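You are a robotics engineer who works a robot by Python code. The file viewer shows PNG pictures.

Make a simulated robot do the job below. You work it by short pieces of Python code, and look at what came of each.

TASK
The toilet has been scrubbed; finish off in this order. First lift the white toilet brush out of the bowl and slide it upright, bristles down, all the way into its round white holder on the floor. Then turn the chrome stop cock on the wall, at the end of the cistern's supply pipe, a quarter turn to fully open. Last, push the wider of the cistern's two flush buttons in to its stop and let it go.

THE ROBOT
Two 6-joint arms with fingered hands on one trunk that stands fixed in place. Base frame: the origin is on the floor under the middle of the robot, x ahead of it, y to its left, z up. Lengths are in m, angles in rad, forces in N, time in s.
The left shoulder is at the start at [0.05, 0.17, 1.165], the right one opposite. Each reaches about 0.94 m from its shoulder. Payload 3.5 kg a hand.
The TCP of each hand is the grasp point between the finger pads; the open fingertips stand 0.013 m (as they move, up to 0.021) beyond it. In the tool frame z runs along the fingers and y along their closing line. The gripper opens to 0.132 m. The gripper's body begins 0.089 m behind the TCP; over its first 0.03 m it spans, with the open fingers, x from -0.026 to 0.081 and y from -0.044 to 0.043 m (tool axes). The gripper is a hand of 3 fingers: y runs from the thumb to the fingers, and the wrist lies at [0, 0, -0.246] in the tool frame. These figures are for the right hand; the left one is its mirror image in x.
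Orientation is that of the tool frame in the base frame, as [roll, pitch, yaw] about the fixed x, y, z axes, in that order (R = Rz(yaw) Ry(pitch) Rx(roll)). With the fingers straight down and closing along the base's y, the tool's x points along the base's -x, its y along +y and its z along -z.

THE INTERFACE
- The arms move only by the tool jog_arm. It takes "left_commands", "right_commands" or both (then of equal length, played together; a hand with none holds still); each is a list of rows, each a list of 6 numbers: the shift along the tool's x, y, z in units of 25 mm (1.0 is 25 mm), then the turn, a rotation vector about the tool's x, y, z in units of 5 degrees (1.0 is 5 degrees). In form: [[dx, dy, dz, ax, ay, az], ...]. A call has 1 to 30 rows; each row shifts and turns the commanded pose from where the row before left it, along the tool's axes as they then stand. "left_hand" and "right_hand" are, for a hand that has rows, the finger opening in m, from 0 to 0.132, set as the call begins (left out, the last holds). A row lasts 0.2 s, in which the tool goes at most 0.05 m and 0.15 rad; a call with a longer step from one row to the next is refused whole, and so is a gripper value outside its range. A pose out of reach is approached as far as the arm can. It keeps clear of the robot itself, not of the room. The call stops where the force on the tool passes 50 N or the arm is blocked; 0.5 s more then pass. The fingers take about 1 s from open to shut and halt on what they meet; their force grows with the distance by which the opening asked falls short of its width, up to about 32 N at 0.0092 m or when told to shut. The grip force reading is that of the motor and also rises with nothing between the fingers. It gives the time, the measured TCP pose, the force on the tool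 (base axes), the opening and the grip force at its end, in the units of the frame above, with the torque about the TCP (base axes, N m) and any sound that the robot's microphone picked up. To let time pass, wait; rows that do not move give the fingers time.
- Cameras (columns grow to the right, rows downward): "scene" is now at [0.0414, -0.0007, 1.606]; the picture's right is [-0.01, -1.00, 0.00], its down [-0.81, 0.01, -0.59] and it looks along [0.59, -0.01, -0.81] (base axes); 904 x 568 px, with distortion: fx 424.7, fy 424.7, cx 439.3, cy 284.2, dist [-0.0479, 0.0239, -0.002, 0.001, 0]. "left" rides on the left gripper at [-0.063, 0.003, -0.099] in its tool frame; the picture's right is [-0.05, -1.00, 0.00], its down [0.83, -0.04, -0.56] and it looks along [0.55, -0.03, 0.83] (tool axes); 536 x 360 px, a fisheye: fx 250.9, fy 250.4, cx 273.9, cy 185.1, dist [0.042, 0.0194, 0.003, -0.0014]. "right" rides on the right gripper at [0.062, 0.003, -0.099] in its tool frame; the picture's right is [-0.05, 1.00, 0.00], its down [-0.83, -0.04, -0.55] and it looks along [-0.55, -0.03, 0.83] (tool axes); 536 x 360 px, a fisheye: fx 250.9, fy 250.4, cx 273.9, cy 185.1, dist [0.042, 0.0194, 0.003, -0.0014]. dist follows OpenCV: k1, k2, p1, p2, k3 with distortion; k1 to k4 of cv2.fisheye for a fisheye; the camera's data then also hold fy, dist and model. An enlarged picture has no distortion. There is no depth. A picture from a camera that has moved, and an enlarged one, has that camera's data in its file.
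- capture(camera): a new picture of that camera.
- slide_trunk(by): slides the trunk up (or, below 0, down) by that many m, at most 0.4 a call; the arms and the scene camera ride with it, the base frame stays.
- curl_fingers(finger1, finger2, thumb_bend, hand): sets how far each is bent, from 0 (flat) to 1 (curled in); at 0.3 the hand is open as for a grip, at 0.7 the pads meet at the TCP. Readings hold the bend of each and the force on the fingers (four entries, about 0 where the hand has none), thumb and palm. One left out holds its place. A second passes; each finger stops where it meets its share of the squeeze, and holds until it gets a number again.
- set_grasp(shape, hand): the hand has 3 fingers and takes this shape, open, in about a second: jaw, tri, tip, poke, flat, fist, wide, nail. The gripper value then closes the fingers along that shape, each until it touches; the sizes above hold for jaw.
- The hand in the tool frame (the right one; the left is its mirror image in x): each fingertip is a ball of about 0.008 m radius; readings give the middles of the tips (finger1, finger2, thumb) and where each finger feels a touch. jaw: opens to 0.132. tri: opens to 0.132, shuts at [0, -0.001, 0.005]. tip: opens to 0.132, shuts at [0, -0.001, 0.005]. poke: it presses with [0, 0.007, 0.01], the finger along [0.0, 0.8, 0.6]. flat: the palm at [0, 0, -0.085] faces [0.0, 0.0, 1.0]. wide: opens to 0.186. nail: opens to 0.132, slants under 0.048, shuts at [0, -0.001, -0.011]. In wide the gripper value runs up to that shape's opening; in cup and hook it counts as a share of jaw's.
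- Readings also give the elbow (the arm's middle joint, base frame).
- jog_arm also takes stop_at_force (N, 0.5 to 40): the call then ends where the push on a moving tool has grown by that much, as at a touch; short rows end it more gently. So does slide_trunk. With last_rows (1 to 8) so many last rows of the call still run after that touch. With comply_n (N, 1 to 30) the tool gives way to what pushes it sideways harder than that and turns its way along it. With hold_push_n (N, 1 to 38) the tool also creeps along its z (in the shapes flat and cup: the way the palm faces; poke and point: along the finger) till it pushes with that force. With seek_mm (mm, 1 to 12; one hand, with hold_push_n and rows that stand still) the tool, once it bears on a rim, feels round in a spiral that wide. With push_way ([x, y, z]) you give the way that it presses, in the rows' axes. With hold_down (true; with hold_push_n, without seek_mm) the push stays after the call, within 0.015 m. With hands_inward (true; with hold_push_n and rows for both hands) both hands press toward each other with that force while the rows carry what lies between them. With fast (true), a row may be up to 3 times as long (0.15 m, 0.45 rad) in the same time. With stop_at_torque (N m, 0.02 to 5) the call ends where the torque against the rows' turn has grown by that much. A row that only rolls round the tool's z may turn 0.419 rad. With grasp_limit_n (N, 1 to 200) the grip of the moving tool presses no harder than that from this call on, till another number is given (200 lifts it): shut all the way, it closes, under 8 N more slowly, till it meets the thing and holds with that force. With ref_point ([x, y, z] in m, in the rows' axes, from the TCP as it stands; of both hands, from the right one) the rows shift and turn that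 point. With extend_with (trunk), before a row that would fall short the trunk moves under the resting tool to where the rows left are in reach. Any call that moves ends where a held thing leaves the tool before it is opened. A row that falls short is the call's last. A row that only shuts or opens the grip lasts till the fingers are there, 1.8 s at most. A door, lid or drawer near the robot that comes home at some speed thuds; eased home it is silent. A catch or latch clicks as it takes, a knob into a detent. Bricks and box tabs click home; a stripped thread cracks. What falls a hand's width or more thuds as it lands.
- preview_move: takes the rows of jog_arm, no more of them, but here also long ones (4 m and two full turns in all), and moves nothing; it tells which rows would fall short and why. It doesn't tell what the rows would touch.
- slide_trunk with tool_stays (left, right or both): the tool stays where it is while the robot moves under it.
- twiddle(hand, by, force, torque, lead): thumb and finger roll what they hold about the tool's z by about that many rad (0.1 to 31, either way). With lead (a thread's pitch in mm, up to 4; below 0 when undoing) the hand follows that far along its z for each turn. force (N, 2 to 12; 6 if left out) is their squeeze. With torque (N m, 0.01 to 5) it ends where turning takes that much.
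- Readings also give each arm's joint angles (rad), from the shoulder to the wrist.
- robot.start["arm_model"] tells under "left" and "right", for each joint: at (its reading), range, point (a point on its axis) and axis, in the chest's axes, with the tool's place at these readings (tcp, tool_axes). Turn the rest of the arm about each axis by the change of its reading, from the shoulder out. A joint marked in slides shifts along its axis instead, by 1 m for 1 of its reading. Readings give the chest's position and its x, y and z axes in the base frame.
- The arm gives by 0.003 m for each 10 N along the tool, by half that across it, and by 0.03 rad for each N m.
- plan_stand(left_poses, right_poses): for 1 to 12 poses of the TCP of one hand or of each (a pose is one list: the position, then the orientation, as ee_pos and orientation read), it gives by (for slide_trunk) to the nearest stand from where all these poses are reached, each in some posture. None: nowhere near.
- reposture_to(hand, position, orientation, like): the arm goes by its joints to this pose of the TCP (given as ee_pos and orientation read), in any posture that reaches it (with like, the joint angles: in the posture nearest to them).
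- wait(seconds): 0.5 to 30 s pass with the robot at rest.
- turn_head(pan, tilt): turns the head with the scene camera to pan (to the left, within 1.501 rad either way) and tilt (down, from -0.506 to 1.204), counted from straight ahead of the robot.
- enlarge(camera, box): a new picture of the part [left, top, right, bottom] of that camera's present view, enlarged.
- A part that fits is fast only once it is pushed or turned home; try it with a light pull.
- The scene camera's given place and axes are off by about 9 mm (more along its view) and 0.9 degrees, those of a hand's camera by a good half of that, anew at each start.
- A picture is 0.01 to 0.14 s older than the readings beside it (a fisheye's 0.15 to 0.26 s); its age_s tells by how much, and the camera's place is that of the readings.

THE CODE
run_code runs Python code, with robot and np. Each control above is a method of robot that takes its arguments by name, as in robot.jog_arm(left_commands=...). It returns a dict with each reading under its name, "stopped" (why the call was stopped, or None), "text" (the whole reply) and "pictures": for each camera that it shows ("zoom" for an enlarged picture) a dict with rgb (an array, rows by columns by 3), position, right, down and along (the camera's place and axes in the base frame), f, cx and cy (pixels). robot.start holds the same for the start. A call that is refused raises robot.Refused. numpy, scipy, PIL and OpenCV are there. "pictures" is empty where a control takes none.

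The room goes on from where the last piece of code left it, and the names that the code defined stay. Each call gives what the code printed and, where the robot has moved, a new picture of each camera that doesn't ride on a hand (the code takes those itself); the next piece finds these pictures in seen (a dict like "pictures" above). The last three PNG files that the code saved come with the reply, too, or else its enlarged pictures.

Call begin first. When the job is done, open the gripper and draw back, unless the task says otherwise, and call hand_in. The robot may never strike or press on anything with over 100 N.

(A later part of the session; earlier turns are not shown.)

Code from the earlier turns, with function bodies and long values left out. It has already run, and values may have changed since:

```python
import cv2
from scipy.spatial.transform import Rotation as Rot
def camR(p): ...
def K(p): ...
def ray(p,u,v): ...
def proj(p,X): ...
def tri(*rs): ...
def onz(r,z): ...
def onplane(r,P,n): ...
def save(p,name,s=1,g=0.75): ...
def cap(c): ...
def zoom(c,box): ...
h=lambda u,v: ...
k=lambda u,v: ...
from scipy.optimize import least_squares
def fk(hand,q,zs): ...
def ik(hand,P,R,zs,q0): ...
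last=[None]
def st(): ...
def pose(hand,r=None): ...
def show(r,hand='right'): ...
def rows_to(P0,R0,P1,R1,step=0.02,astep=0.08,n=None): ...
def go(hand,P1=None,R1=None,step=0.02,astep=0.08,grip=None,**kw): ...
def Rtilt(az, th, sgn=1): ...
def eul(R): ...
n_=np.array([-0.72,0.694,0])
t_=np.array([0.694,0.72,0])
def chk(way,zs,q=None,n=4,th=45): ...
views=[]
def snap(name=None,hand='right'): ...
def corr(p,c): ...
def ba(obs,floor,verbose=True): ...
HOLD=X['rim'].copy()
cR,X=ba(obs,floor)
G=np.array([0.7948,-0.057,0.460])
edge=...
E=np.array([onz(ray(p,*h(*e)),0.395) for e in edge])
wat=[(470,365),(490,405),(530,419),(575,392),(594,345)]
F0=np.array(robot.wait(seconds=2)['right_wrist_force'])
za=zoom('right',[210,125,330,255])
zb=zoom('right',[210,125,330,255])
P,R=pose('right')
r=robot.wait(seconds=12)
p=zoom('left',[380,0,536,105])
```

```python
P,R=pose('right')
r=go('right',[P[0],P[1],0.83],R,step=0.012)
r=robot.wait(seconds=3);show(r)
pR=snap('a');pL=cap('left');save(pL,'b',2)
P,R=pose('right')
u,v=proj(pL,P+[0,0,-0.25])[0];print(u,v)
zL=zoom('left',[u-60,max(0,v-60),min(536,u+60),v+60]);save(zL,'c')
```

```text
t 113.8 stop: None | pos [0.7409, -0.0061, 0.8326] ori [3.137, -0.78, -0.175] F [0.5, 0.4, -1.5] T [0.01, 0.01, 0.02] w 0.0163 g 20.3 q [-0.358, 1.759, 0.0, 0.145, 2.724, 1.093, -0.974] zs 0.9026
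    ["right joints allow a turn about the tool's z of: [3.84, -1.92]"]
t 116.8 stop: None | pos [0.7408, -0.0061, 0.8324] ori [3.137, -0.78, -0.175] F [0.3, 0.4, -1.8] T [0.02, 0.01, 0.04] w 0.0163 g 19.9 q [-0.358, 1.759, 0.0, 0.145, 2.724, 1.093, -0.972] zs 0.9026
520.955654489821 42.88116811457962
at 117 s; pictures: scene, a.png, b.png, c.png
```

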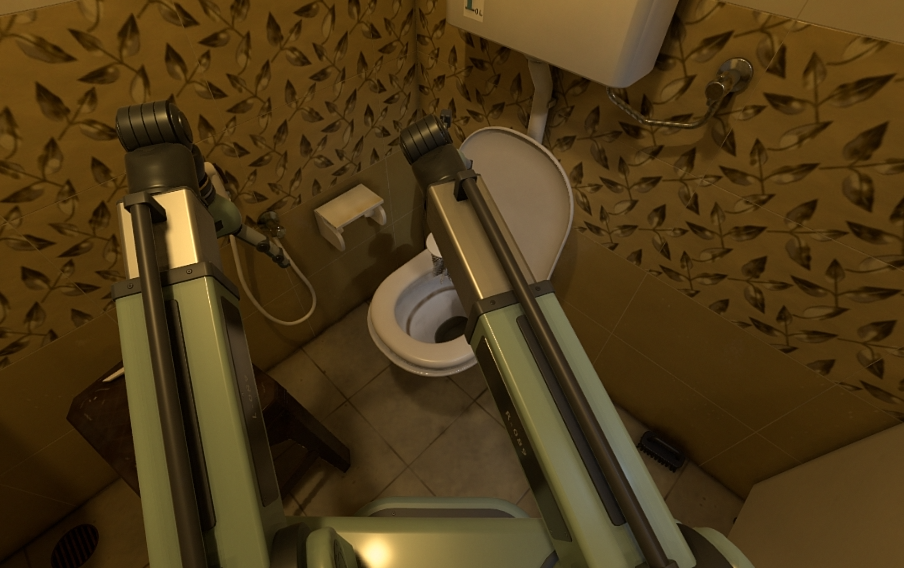

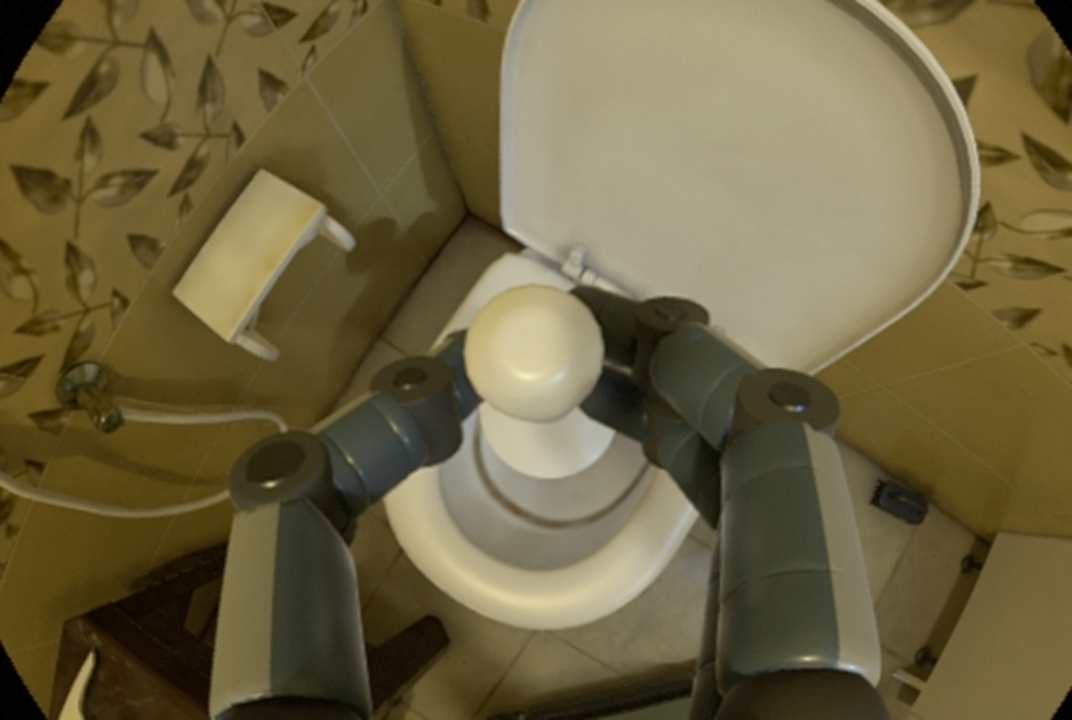

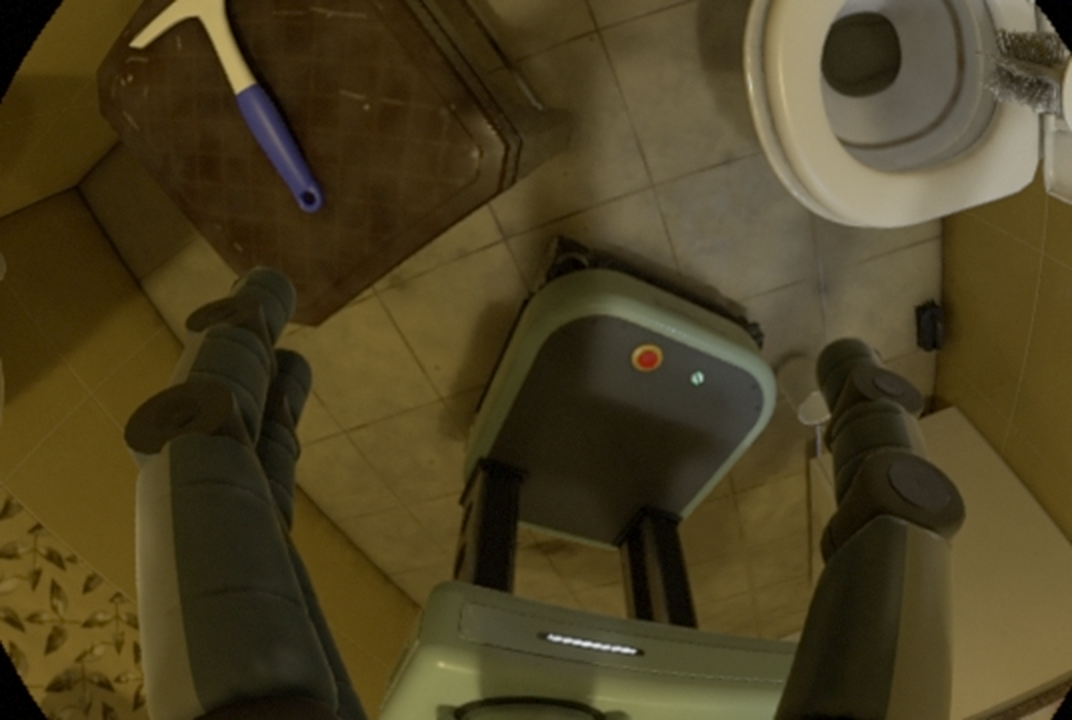

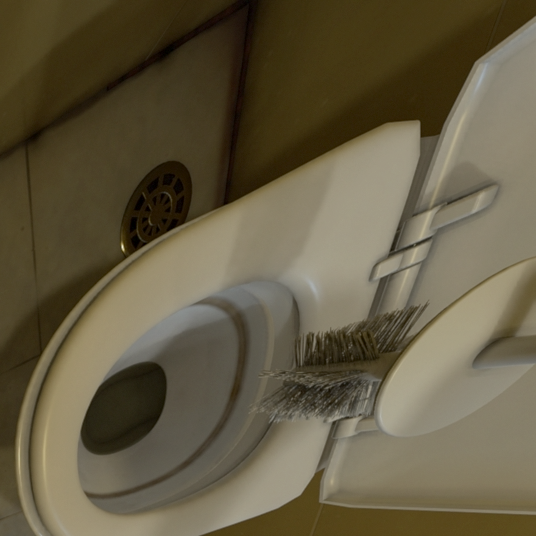

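```python
def path(hand,way,step=0.02,astep=0.06,**kw):
    P0,R0=pose(hand);rows=[]
    for P1,R1 in way:
        P1=np.array(P1,float);rows+=rows_to(P0,R0,P1,R1,step,astep);P0,R0=P1,R1
    for i in range(0,len(rows),30):
        r=robot.jog_arm(**{hand+'_commands':rows[i:i+30]},**kw);show(r,hand)
        if r['stopped']:break
    return r
way=[(.60,-.30,.83,-65),(.42,-.43,.68,-125)]
r=path('right',[(w[:3],Rtilt(w[3],45)) for w in way],step=0.025,astep=0.075)
print(r['right_fingertips'],r['right_finger forces'])
if not r['stopped']:
    way=[(.30,-.435,.60,-150),(.20,-.43,.54,-175)]
    r=path('right',[(w[:3],Rtilt(w[3],45)) for w in way],step=0.018,astep=0.06)
p=snap('a');pL=cap('left');save(pL,'b',2)
```

```text
t 123.4 stop: None | pos [0.4213, -0.4314, 0.6772] ori [-3.137, -0.785, -2.184] F [-0.2, -0.3, -1.7] T [0.02, -0.02, 0.01] w 0.016 g 19.9 q [0.246, 1.47, 0.0, 0.068, 2.405, 1.749, 0.335] zs 0.9026
    ["right joints allow a turn about the tool's z of: [2.618, -3.316]"]
[[0.0118, 0.0131, 0.0039], [-0.0124, 0.0179, 0.0054], [0.0, -0.0157, 0.0041]] [7.9, 10.8, 0.0, 0.0, 17.4, 0.0]
t 127.1 stop: None | pos [0.1985, -0.4287, 0.5404] ori [3.136, -0.784, -3.05] F [0.0, -0.6, -2.0] T [0.01, -0.04, 0.01] w 0.0155 g 19.7 q [0.649, 1.136, 0.0, 0.026, 2.641, 1.749, 0.902] zs 0.9026
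    ["right joints allow a turn about the tool's z of: [2.094, -3.84]"]
at 128 s; pictures: scene, a.png, b.png
```

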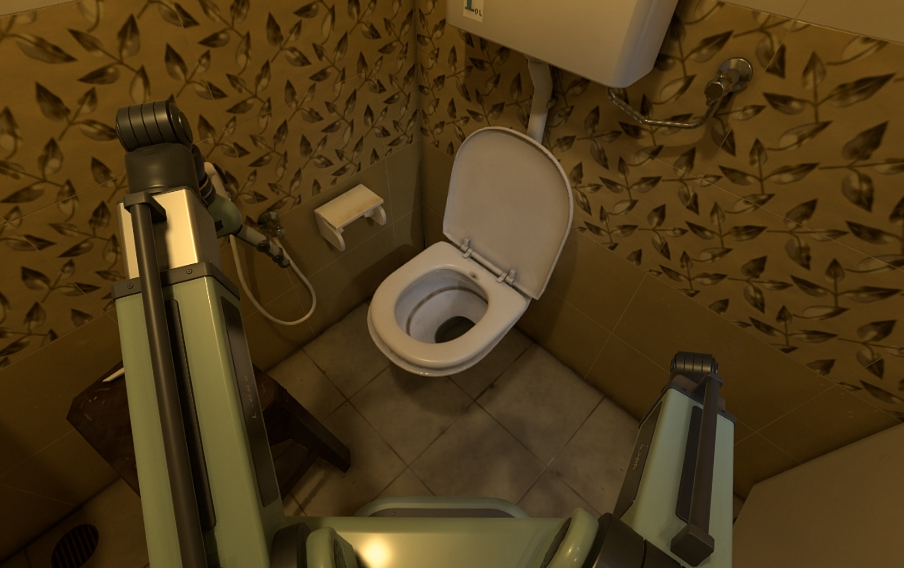

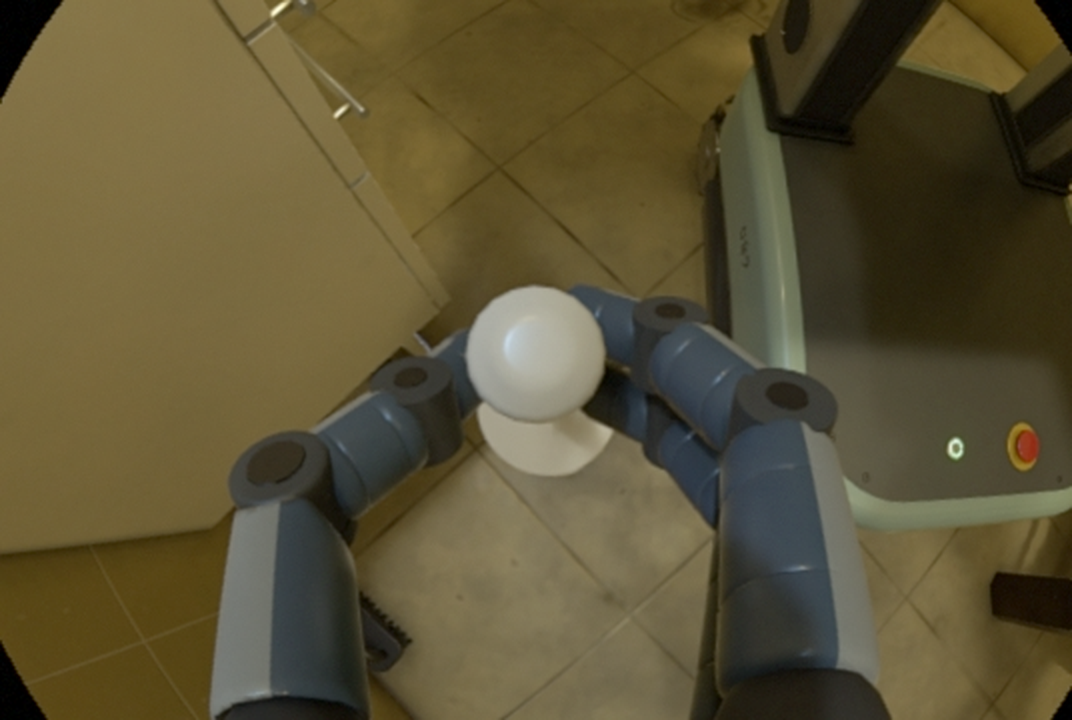

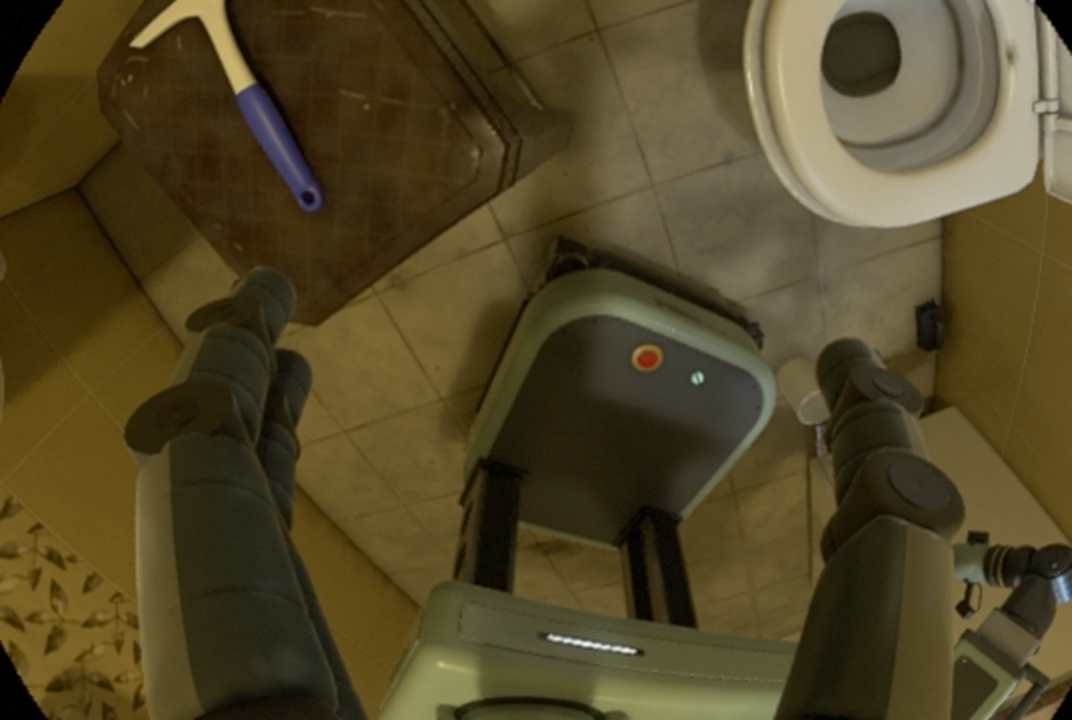

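```python
Rv=Rtilt(-127,5)
Pv=np.array([0.47,-0.02,0.52])
print(ik('left',Pv,Rv,.9026,last[0]['left_joint angles']))
r=path('left',[([0.48,0.15,0.75],Rtilt(-140,0)),(Pv,Rv)],step=0.025)
pL=snap('a','left')
u,v=proj(pL,HOLD+[0,0,0.07])[0];print(u,v)
zL=zoom('left',[u-65,max(0,v-65),u+65,v+65]);save(zL,'b',1.6)
zR=zoom('right',[210,125,330,255]);save(zR,'c',g=1.2)
```

```text
(array([-0.3802,  1.2825,  0.    ,  0.0656,  0.0874, -1.3068,  2.8522]), 0.15)
t 132.7 stop: None | pos [0.4675, -0.0208, 0.5215] ori [-3.135, -0.087, -2.218] F [0.9, 0.1, -0.2] T [-0.03, 0.01, -0.03] w 0.1316 g 0.0 q [-0.38, 1.288, 0.0, 0.063, 0.089, -1.309, 2.852] zs 0.9014
    ["left joints allow a turn about the tool's z of: [5.76, 0.0]"]
271.96156628431527 249.73128953062306
at 133 s; pictures: scene, a.png, b.png, c.png
```

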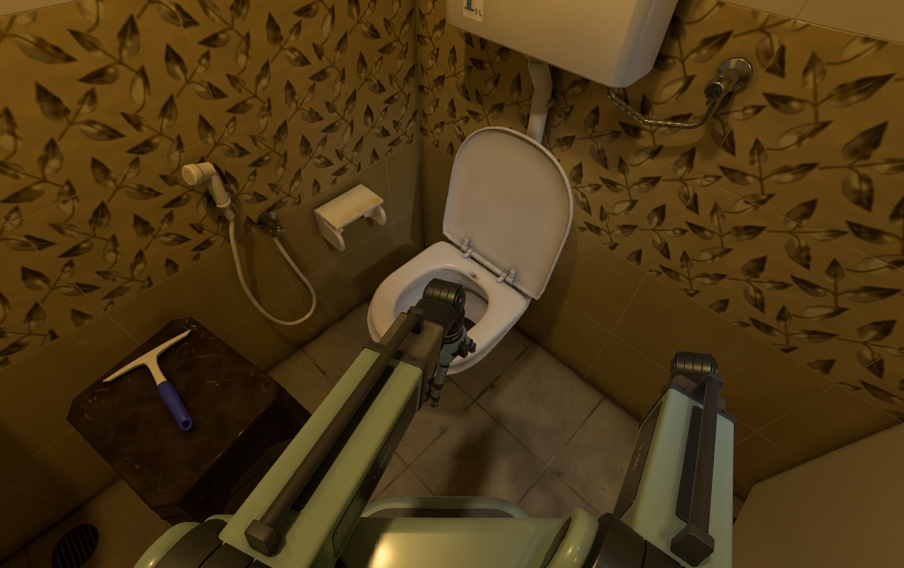

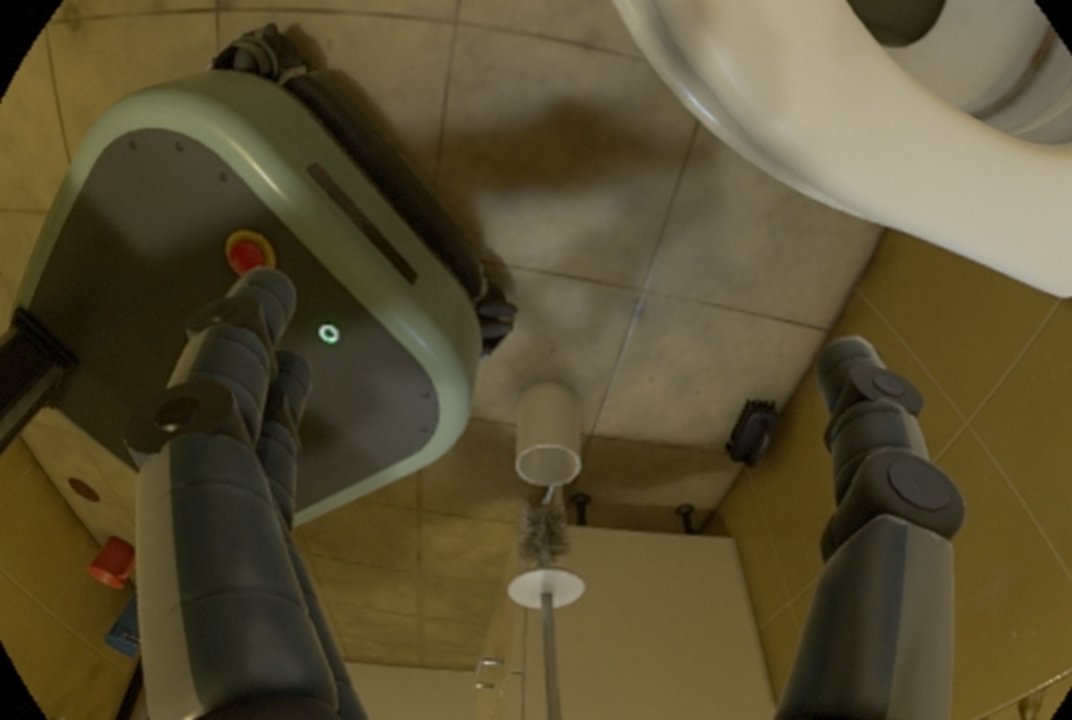

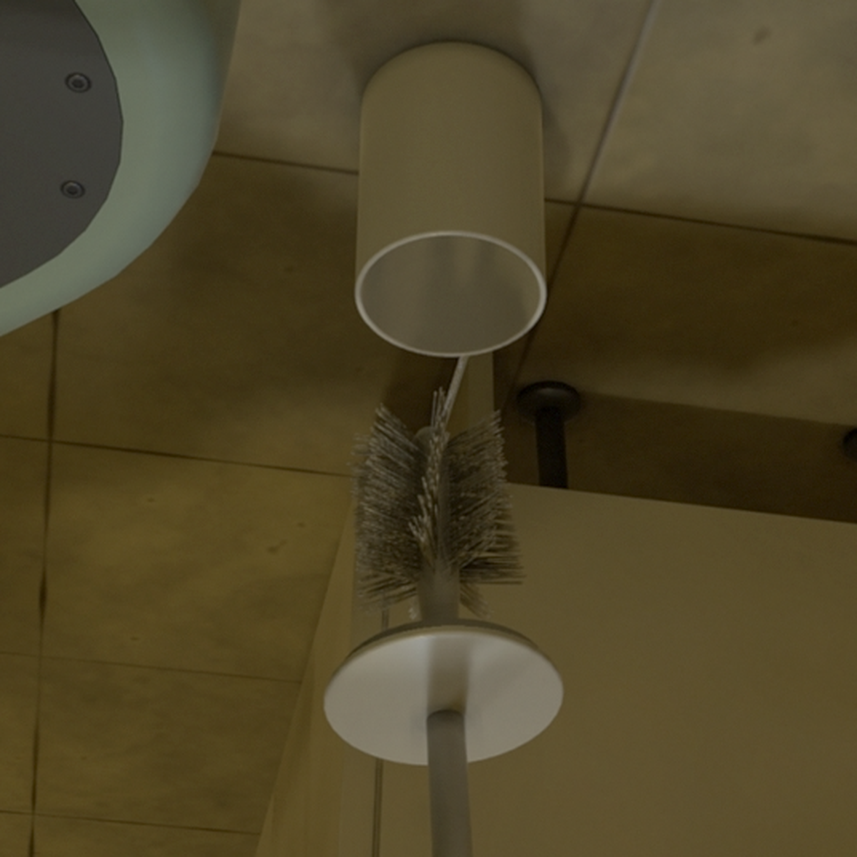

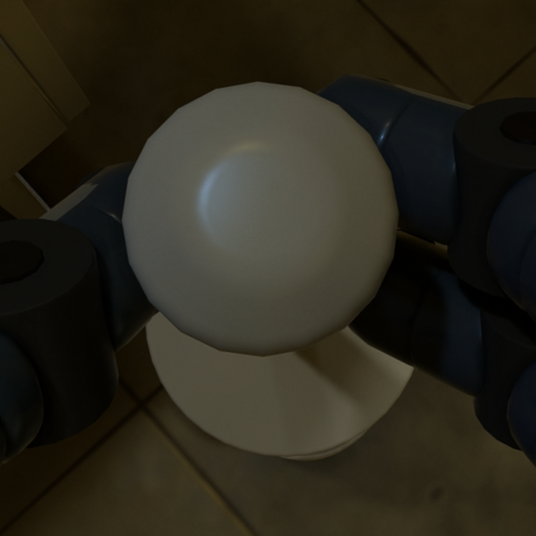

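```python
def corrz(z,full,c):
    # apply the mount correction of the full camera to an enlarged view of it
    Rf=camR(full);Rc=Rf@Rot.from_rotvec(c[:3]).as_matrix()@Rf.T
    q=dict(z);q['position']=np.array(z['position'])+Rf@c[3:6];q['right'],q['down'],q['along']=(Rc@camR(z)).T;return q
def brush_axis(zR,full,top,disc):
    z=corrz(zR,full,cR);out=[]
    for (u,v,rad),dia in ((top,0.0249),(disc,0.0945)):
        o,d=ray(z,u,v);a=np.arccos(ray(z,u-rad,v)[1]@ray(z,u+rad,v)[1])/2
        out.append(o+d*dia/2/np.tan(a))
    return out
fullR=cap('right')
T,D=brush_axis(zR,fullR,(260,218,137),(283,317,138))
ax=(D-T)/np.linalg.norm(D-T);print(T,D,ax,np.linalg.norm(D-T),np.degrees(np.arccos(-ax[2])))
last[0]=robot.wait(seconds=0.5);P,R=pose('right');print(P)
g=lambda u,v:((u-.3)/1.6,(v-.3)/1.6)
off=np.array(g(451,293))-proj(zL,HOLD)[0];print('left offset px',off)
print('disc pred',(proj(zL,D)[0]+off)*1.6,'seen 443,694; tip',(proj(zL,D+0.115*ax)[0]+off)*1.6)
print('bottom pred',(proj(zL,[HOLD[0],HOLD[1],0])[0]+off)*1.6)
```

```text
[ 0.2003 -0.4292  0.5671] [ 0.1801 -0.4345  0.3171] [-0.0808 -0.0212 -0.9965] 0.25082884633903796 4.790039208588319
[ 0.1984 -0.4287  0.5401]
left offset px [8.5173 7.0261]
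disc pred [444.7386 676.4241] seen 443,694; tip [432.9995 442.7308]
bottom pred [451.681  120.7726]
at 134 s; pictures: scene
```

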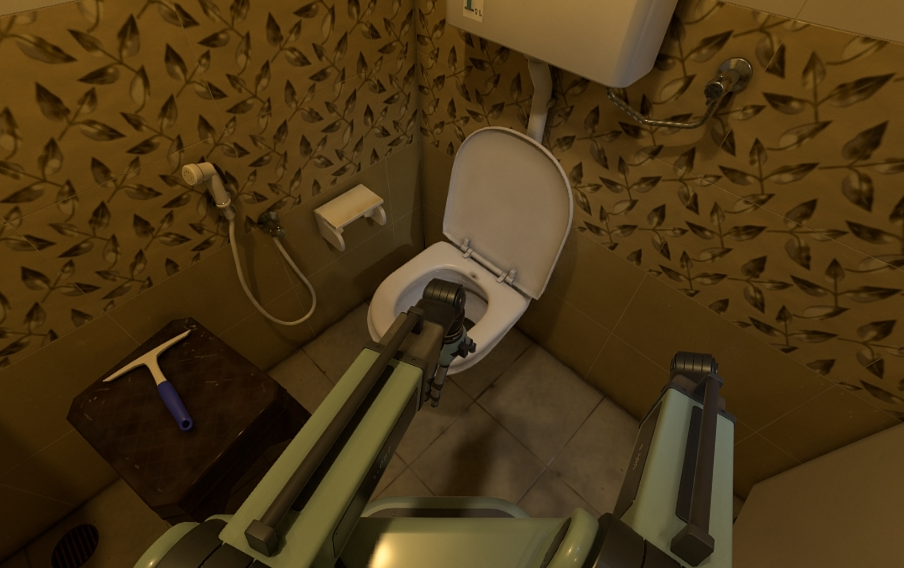

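```python
def plumb(T,D,z):
    P,R=pose('right');ax=(D-T)/np.linalg.norm(D-T)
    rv=np.cross(ax,[0,0,-1.]);Rc=Rot.from_rotvec(rv/np.linalg.norm(rv)*np.arcsin(np.linalg.norm(rv))).as_matrix()
    Dn=Rc@(D-P);return np.array([HOLD[0]-Dn[0],HOLD[1]-Dn[1],z]),Rc@R
HOLD=X['rim'].copy()
P1,R1_=plumb(T,D,0.49);print(P1,ik('right',P1,R1_,.9014,last[0]['right_joint angles']))
r=go('right',P1,R1_,step=0.005,astep=0.01,stop_at_force=4)
last[0]=robot.wait(seconds=1)
u,v=proj(pL,HOLD+[0,0,0.07])[0]
zL=zoom('left',[u-65,max(0,v-65),u+65,v+65]);save(zL,'b',1.6)
fullR=cap('right');zR=zoom('right',[210,125,330,255]);save(zR,'c',g=0.9)
```

```text
[ 0.1851 -0.429   0.49  ] (array([0.7029, 1.0427, 0.    , 0.0246, 2.6752, 1.5865, 0.8976]), 0.098)
t 136.3 stop: None | pos [0.1882, -0.431, 0.4908] ori [3.117, -0.701, -3.041] F [-0.8, 0.5, -1.2] T [-0.02, 0.01, -0.02] w 0.0157 g 20.3 q [0.702, 1.049, 0.0, 0.026, 2.679, 1.593, 0.899] zs 0.9014
    ["right joints allow a turn about the tool's z of: [2.094, -3.84]"]
at 137 s; pictures: scene, b.png, c.png
```

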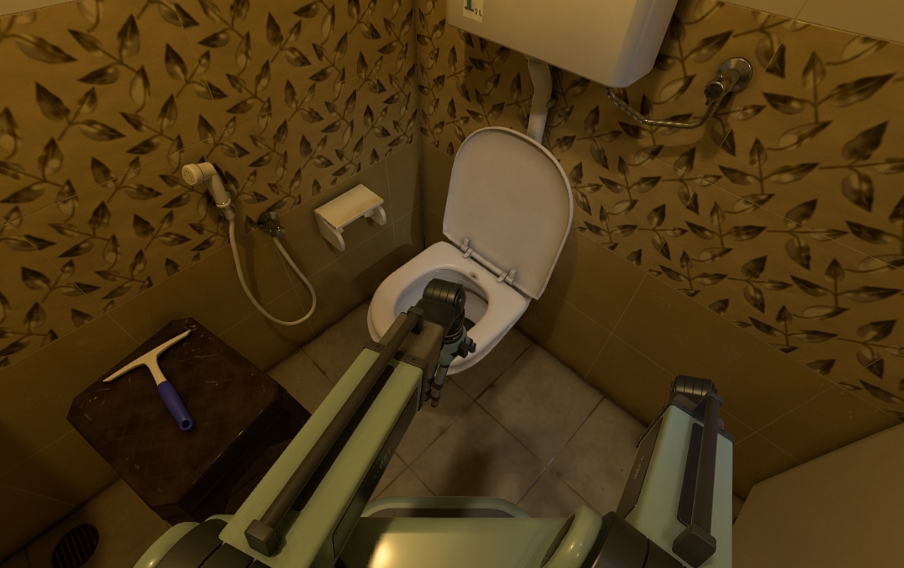

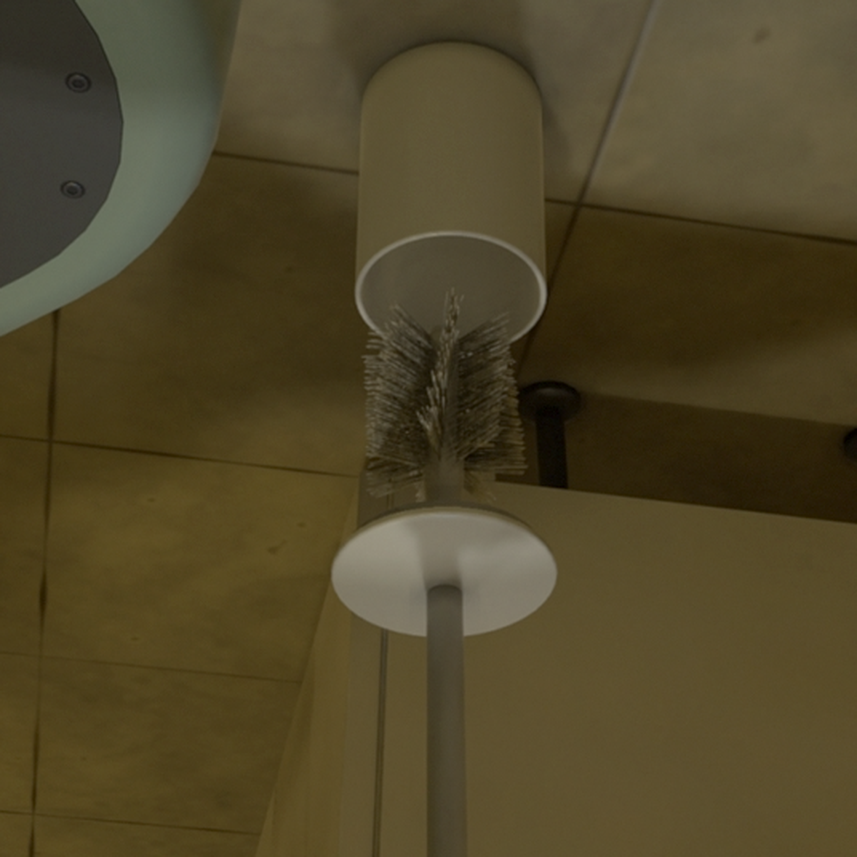

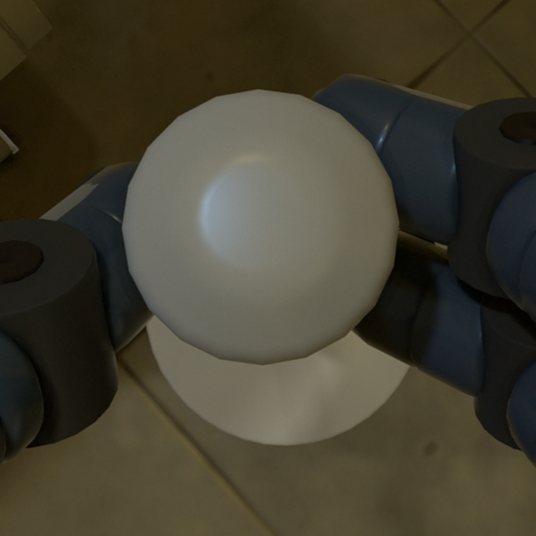

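```python
T,D=brush_axis(zR,fullR,(260,227,138),(283,305,140))
ax=(D-T)/np.linalg.norm(D-T);print(T,D,ax,np.degrees(np.arccos(-ax[2])))
tip=D+0.115*ax;print('tip',tip,'off',tip-HOLD)
print('disc pred',(proj(zL,D)[0]+off)*1.6,'seen 444,573; tip',(proj(zL,tip)[0]+off)*1.6)
P1,R1_=plumb(T,D,0.472);print(P1)
r=go('right',P1,R1_,step=0.003,astep=0.005,stop_at_force=3)
last[0]=robot.wait(seconds=1)
zL=zoom('left',[u-65,max(0,v-65),u+65,v+65]);save(zL,'b',1.6)
fullR=cap('right');zR=zoom('right',[210,125,330,255]);save(zR,'c',g=0.9)
```

```text
[ 0.1879 -0.4301  0.5184] [ 0.1836 -0.4295  0.2723] [-0.0172  0.0022 -0.9999] 0.9910937796085689
tip [ 0.1817 -0.4293  0.1573] off [-0.0031  0.0007  0.0334]
disc pred [445.9217 565.0397] seen 444,573; tip [443.875  346.9445]
[ 0.1854 -0.4313  0.472 ]
t 139.0 stop: None | pos [0.1831, -0.4294, 0.4718] ori [3.13, -0.684, -3.049] F [0.7, 0.2, 0.7] T [-0.01, 0.0, 0.05] w 0.0158 g 20.1 q [0.712, 1.012, 0.0, 0.03, 2.677, 1.539, 0.913] zs 0.9015
    ["right joints allow a turn about the tool's z of: [2.094, -3.84]"]
at 140 s; pictures: scene, b.png, c.png
```

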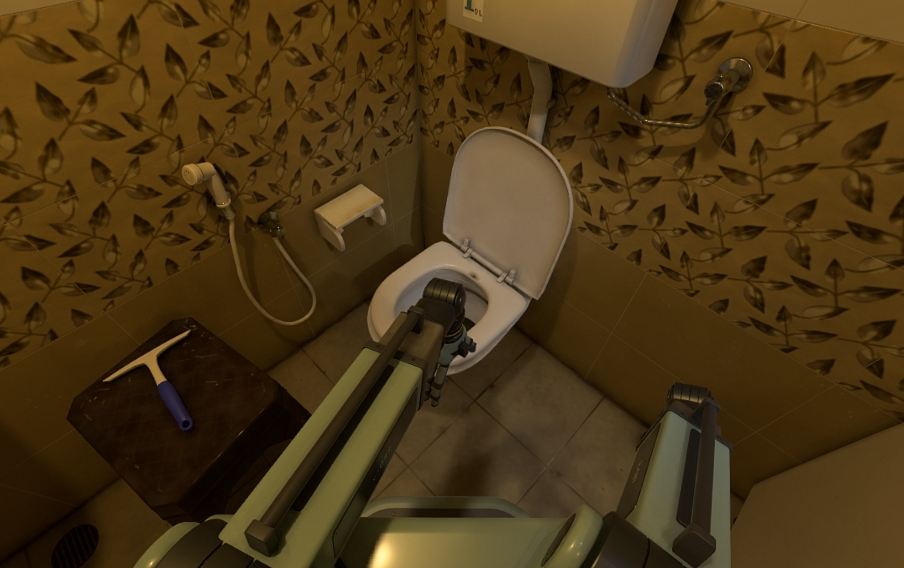

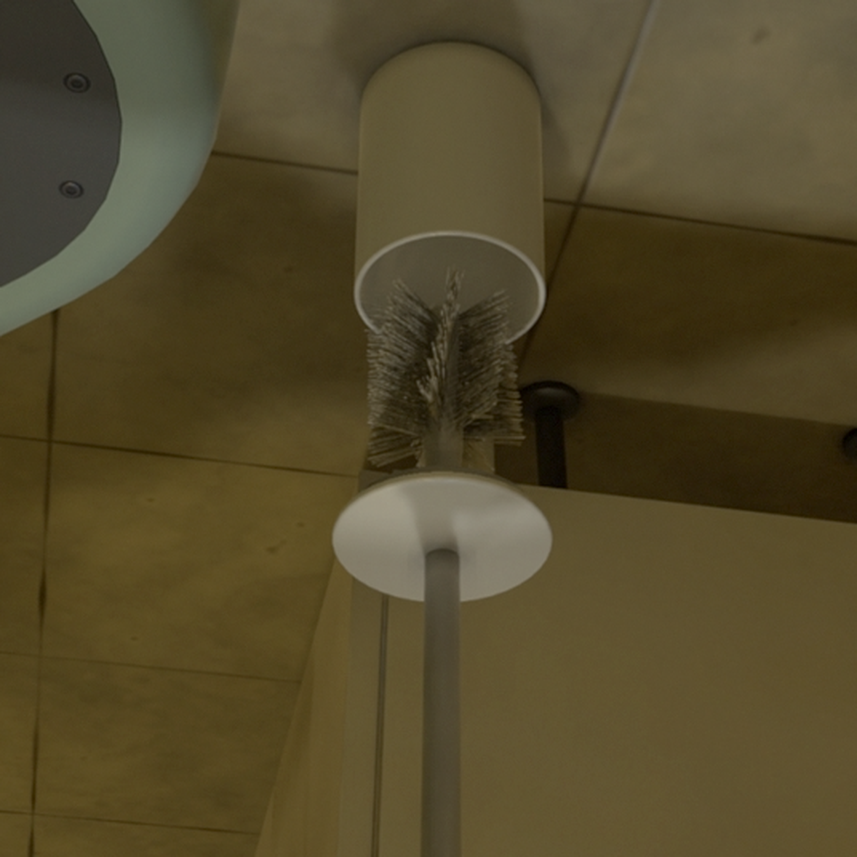

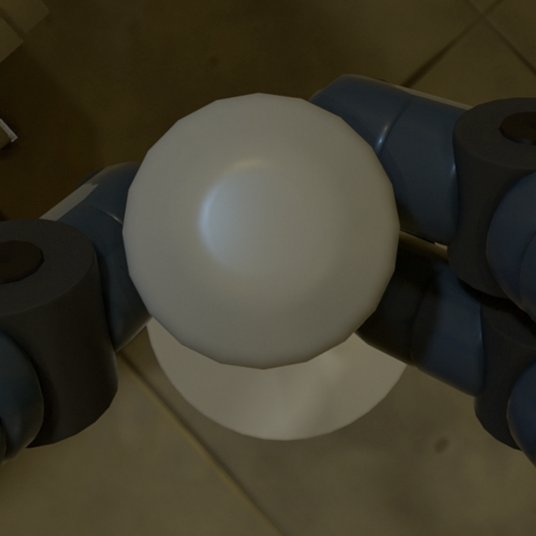

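```python
P,R=pose('right')
r=go('right',P+[0.003,-0.001,-0.004],R,step=0.002,stop_at_force=4)
P,R=pose('right')
r=go('right',[0.186,-0.4305,0.42],R,step=0.004,stop_at_force=4)
r=robot.wait(seconds=1);show(r)
zL=zoom('left',[u-65,max(0,v-65),u+65,v+65]);save(zL,'b',1.6)
fullR=cap('right');zR=zoom('right',[210,125,330,255]);save(zR,'c',g=0.9)
```

```text
t 141.2 stop: stopped in row 3 (right hand): the force on the tool changed by as much as was asked; the commanded pose now lies on the row's line, as far along as the tool got | pos [0.1849, -0.4303, 0.4716] ori [3.13, -0.684, -3.049] F [0.1, -0.7, 1.3] T [0.03, 0.0, 0.01] w 0.016 g 20.3 q [0.71, 1.012, 0.0, 0.031, 2.679, 1.541, 0.913] zs 0.9014
    ["right joints allow a turn about the tool's z of: [2.094, -3.84]", "stopped in row 3 (right hand): the force on the tool changed by as much as was asked; the commanded pose now lies on the row's line, as far along as the tool got"]
t 142.1 stop: stopped in row 2 (right hand): the force on the tool changed by as much as was asked; the commanded pose now lies on the row's line, as far along as the tool got | pos [0.1841, -0.4301, 0.4724] ori [3.127, -0.685, -3.048] F [-0.7, 0.8, 0.6] T [0.02, -0.02, 0.04] w 0.0166 g 20.0 q [0.709, 1.012, 0.0, 0.03, 2.679, 1.539, 0.915] zs 0.9013
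    ["right joints allow a turn about the tool's z of: [2.094, -3.84]", "stopped in row 2 (right hand): the force on the tool changed by as much as was asked; the commanded pose now lies on the row's line, as far along as the tool got"]
t 143.1 stop: None | pos [0.1841, -0.4303, 0.4725] ori [3.127, -0.685, -3.048] F [-0.7, -0.1, -0.1] T [0.03, 0.0, -0.01] w 0.0166 g 20.2 q [0.709, 1.012, 0.0, 0.031, 2.679, 1.539, 0.915] zs 0.9014
at 143 s; pictures: scene, b.png, c.png
```

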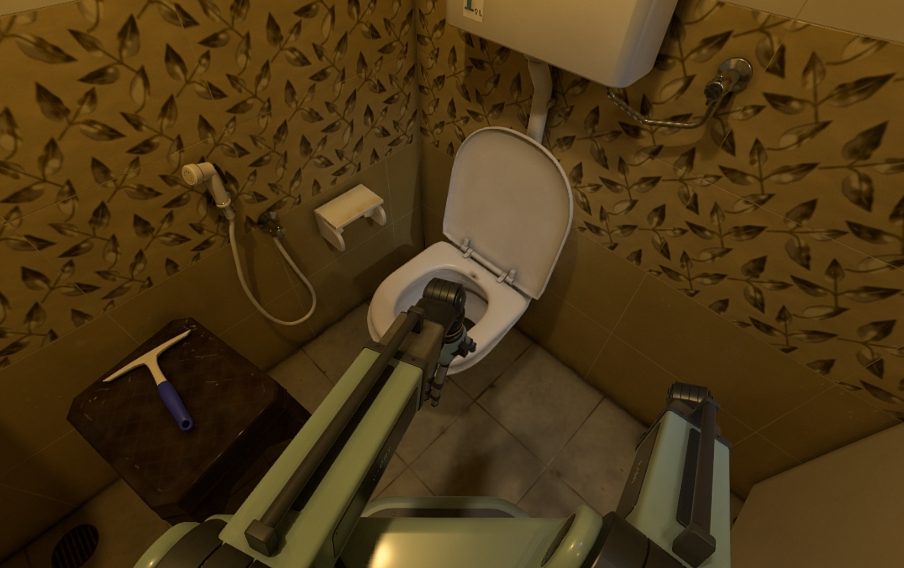

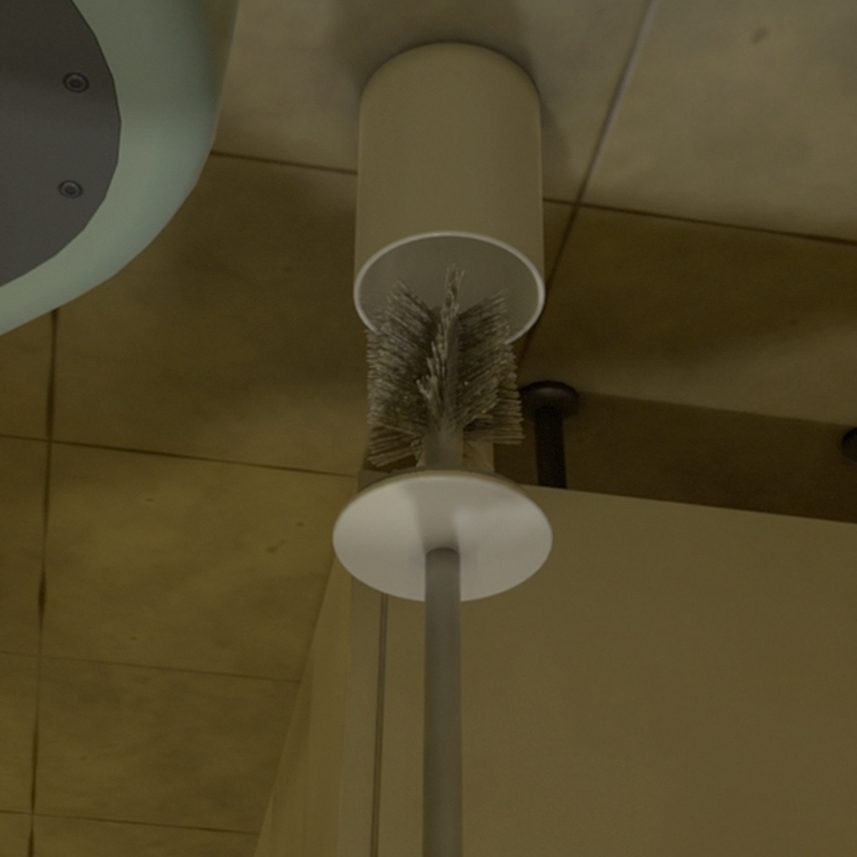

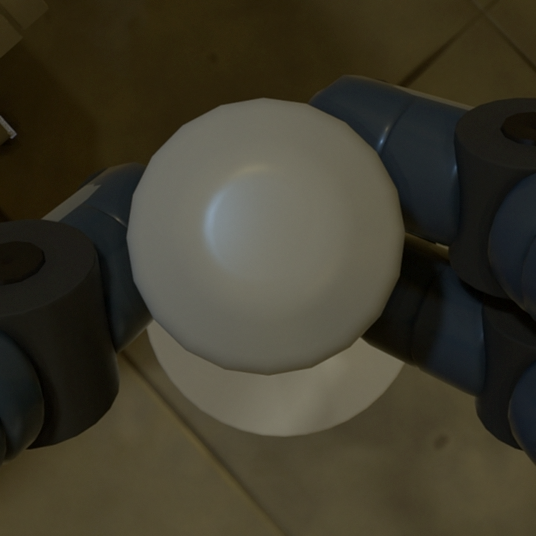

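```python
T,D=brush_axis(zR,fullR,(265,236,138),(280,297,139))
ax=(D-T)/np.linalg.norm(D-T);print(T,D,ax,np.degrees(np.arccos(-ax[2])))
tip=D+0.125*ax;print('tip',tip,'off',tip-HOLD)
print('disc pred',(proj(zL,D)[0]+off)*1.6,'seen 442.5,538; tip',(proj(zL,tip)[0]+off)*1.6)
P,R=pose('right')
r=go('right',P+[0,0,0.010],R,step=0.003)
r=robot.wait(seconds=1);show(r)
u2,v2=proj(pL,HOLD+[0,0,0.05])[0]
zL2=zoom('left',[u2-40,v2-36,u2+44,v2+48]);save(zL2,'b',2)
fullR=cap('right');zR=zoom('right',[225,135,315,245]);save(zR,'c',2,g=0.9)
```

```text
[ 0.1846 -0.4297  0.5006] [ 0.1806 -0.4331  0.2524] [-0.0163 -0.0137 -0.9998] 1.2191207152022907
tip [ 0.1785 -0.4348  0.1274] off [-0.0063 -0.0048  0.0035]
disc pred [443.4818 529.767 ] seen 442.5,538; tip [444.4415 308.09  ]
t 144.3 stop: None | pos [0.1836, -0.4306, 0.4829] ori [3.128, -0.684, -3.048] F [0.0, 0.0, -1.4] T [0.01, -0.03, 0.01] w 0.0164 g 19.8 q [0.712, 1.033, 0.0, 0.024, 2.679, 1.557, 0.904] zs 0.9014
    ["right joints allow a turn about the tool's z of: [2.094, -3.84]"]
t 145.3 stop: None | pos [0.1835, -0.4306, 0.4828] ori [3.128, -0.684, -3.049] F [0.1, -0.5, -0.9] T [0.02, -0.04, -0.01] w 0.0164 g 20.4 q [0.71, 1.033, 0.0, 0.024, 2.679, 1.557, 0.904] zs 0.9014
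at 145 s; pictures: scene, b.png, c.png
```

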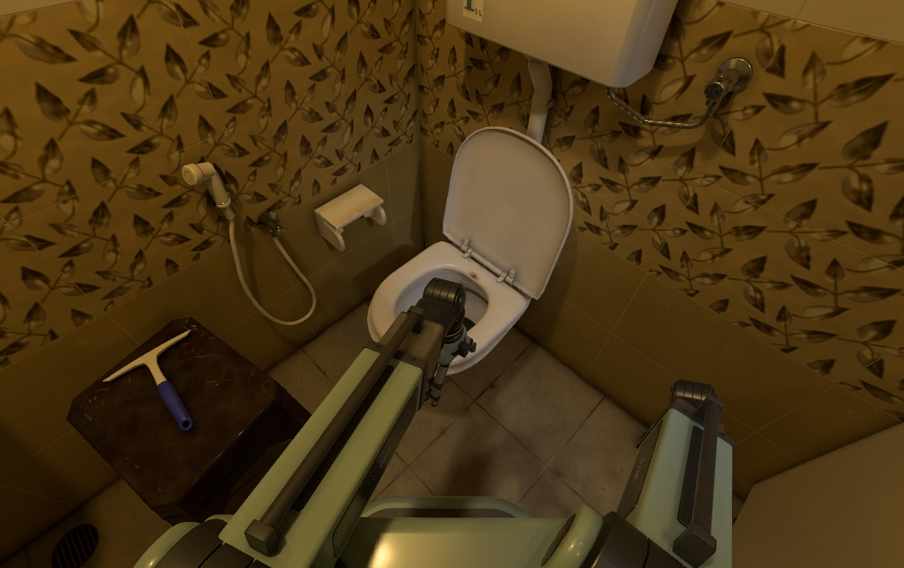

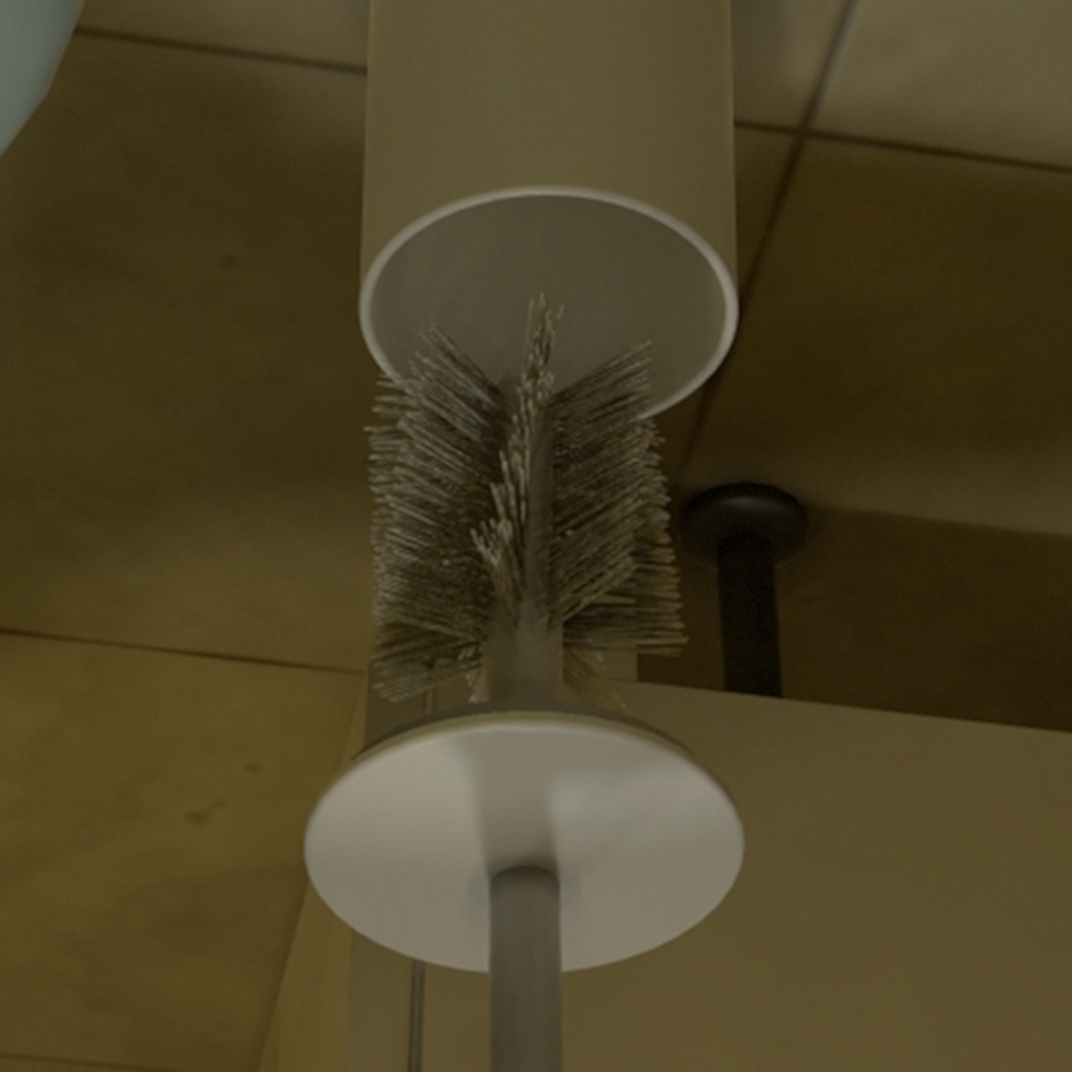

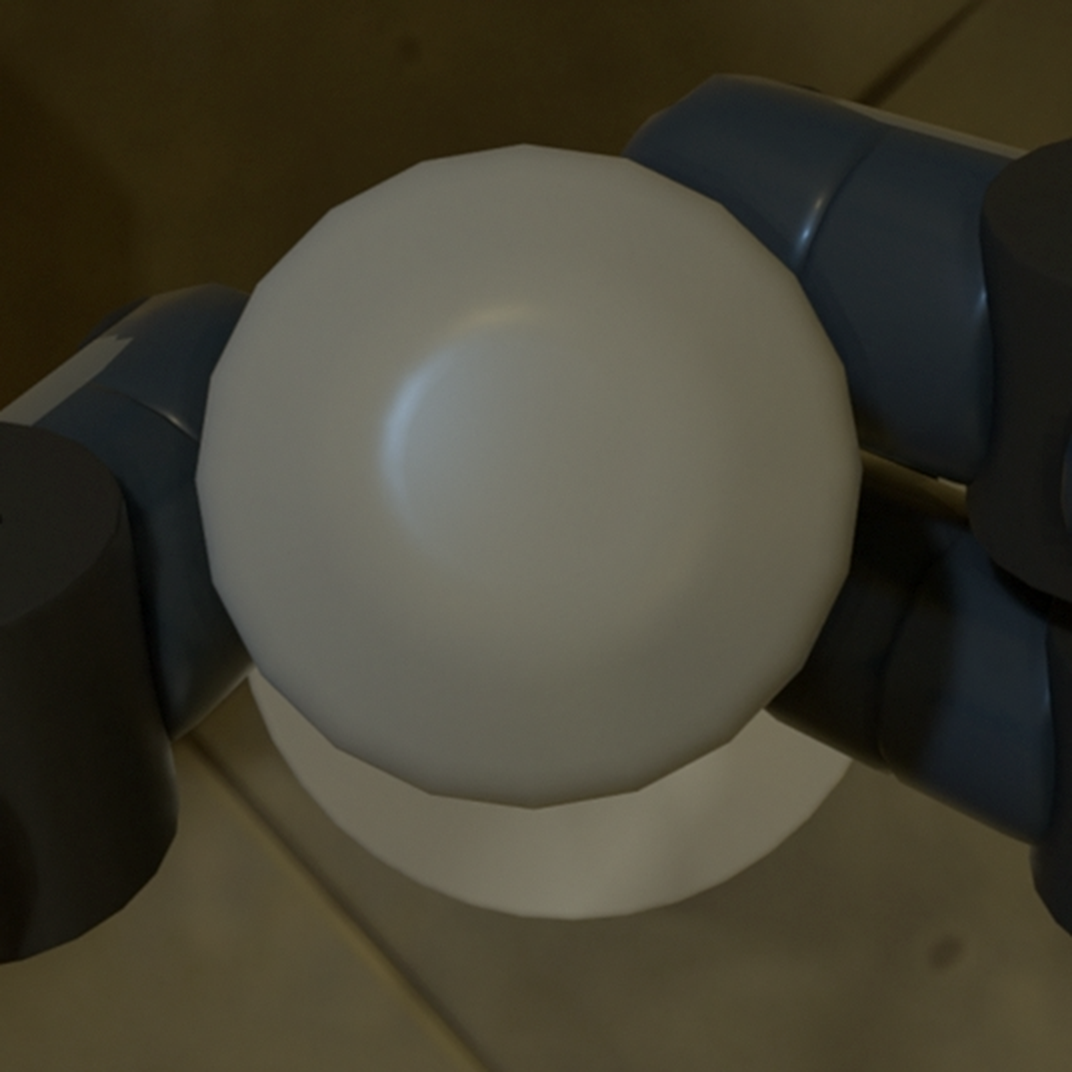

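```python
def circfit(z,c0,r0,a0,a1,w=14):
    im=cv2.GaussianBlur(z['rgb'].astype(np.float32).sum(2),(0,0),1.0);pts=[]
    for a in np.radians(np.linspace(a0,a1,60)):
        rr=np.arange(r0-w,r0+w,.25);xs=c0[0]+rr*np.cos(a);ys=c0[1]+rr*np.sin(a)
        pr=cv2.remap(im,xs[None].astype(np.float32),ys[None].astype(np.float32),cv2.INTER_LINEAR)[0]
        i=np.argmin(np.gradient(pr));pts.append((xs[i],ys[i]))
    pts=np.array(pts)
    o=least_squares(lambda c:np.hypot(*(pts-c).T)-r0,c0,loss='cauchy',f_scale=1)
    return o.x,np.median(np.abs(o.fun))
ct=np.array([264.,238.]);cd=np.array([286.,293.])
def meas(show_=True):
    global ct,cd,zR,fullR
    last[0]=robot.wait(seconds=0.5)
    fullR=cap('right');zR=zoom('right',[225,135,315,245])
    ct,e1=circfit(zR,ct,165,-180,180);cd,e2=circfit(zR,cd,166.5,42,150)
    T,D=brush_axis(zR,fullR,(*ct,166.5),(*cd,166.5))
    ax=(D-T)/np.linalg.norm(D-T);tip=D+0.128*ax
    print('px',ct,cd,round(e1,2),round(e2,2),'ax',ax,'D-H',D-HOLD,'tip-H',tip-HOLD)
    return T,D,tip
T,D,tip=meas()
P1,R1_=plumb(T,D,0.480);print(P1)
r=go('right',P1+[0.002,0,0],R1_,step=0.003,astep=0.005)
T,D,tip=meas()
zL2=zoom('left',[u2-40,v2-36,u2+44,v2+48]);save(zL2,'b',2)
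```

```text
px [264.1114 238.4558] [284.5334 290.9579] 0.72 0.24 ax [-0.0313 -0.0109 -0.9995] D-H [-0.007  -0.0031  0.1395] tip-H [-0.011  -0.0045  0.0115]
[ 0.1836 -0.4299  0.48  ]
t 147.6 stop: None | pos [0.1848, -0.4287, 0.479] ori [3.12, -0.656, -3.041] F [-0.6, 0.9, -1.3] T [0.02, -0.02, 0.0] w 0.0164 g 20.5 q [0.717, 1.031, 0.0, 0.023, 2.697, 1.536, 0.894] zs 0.9014
    ["right joints allow a turn about the tool's z of: [2.094, -3.84]"]
px [266.3005 243.07  ] [282.7559 284.5277] 0.76 0.21 ax [-0.0148 -0.0035 -0.9999] D-H [-0.0027 -0.001   0.1355] tip-H [-0.0046 -0.0014  0.0075]
at 148 s; pictures: scene, b.png
```

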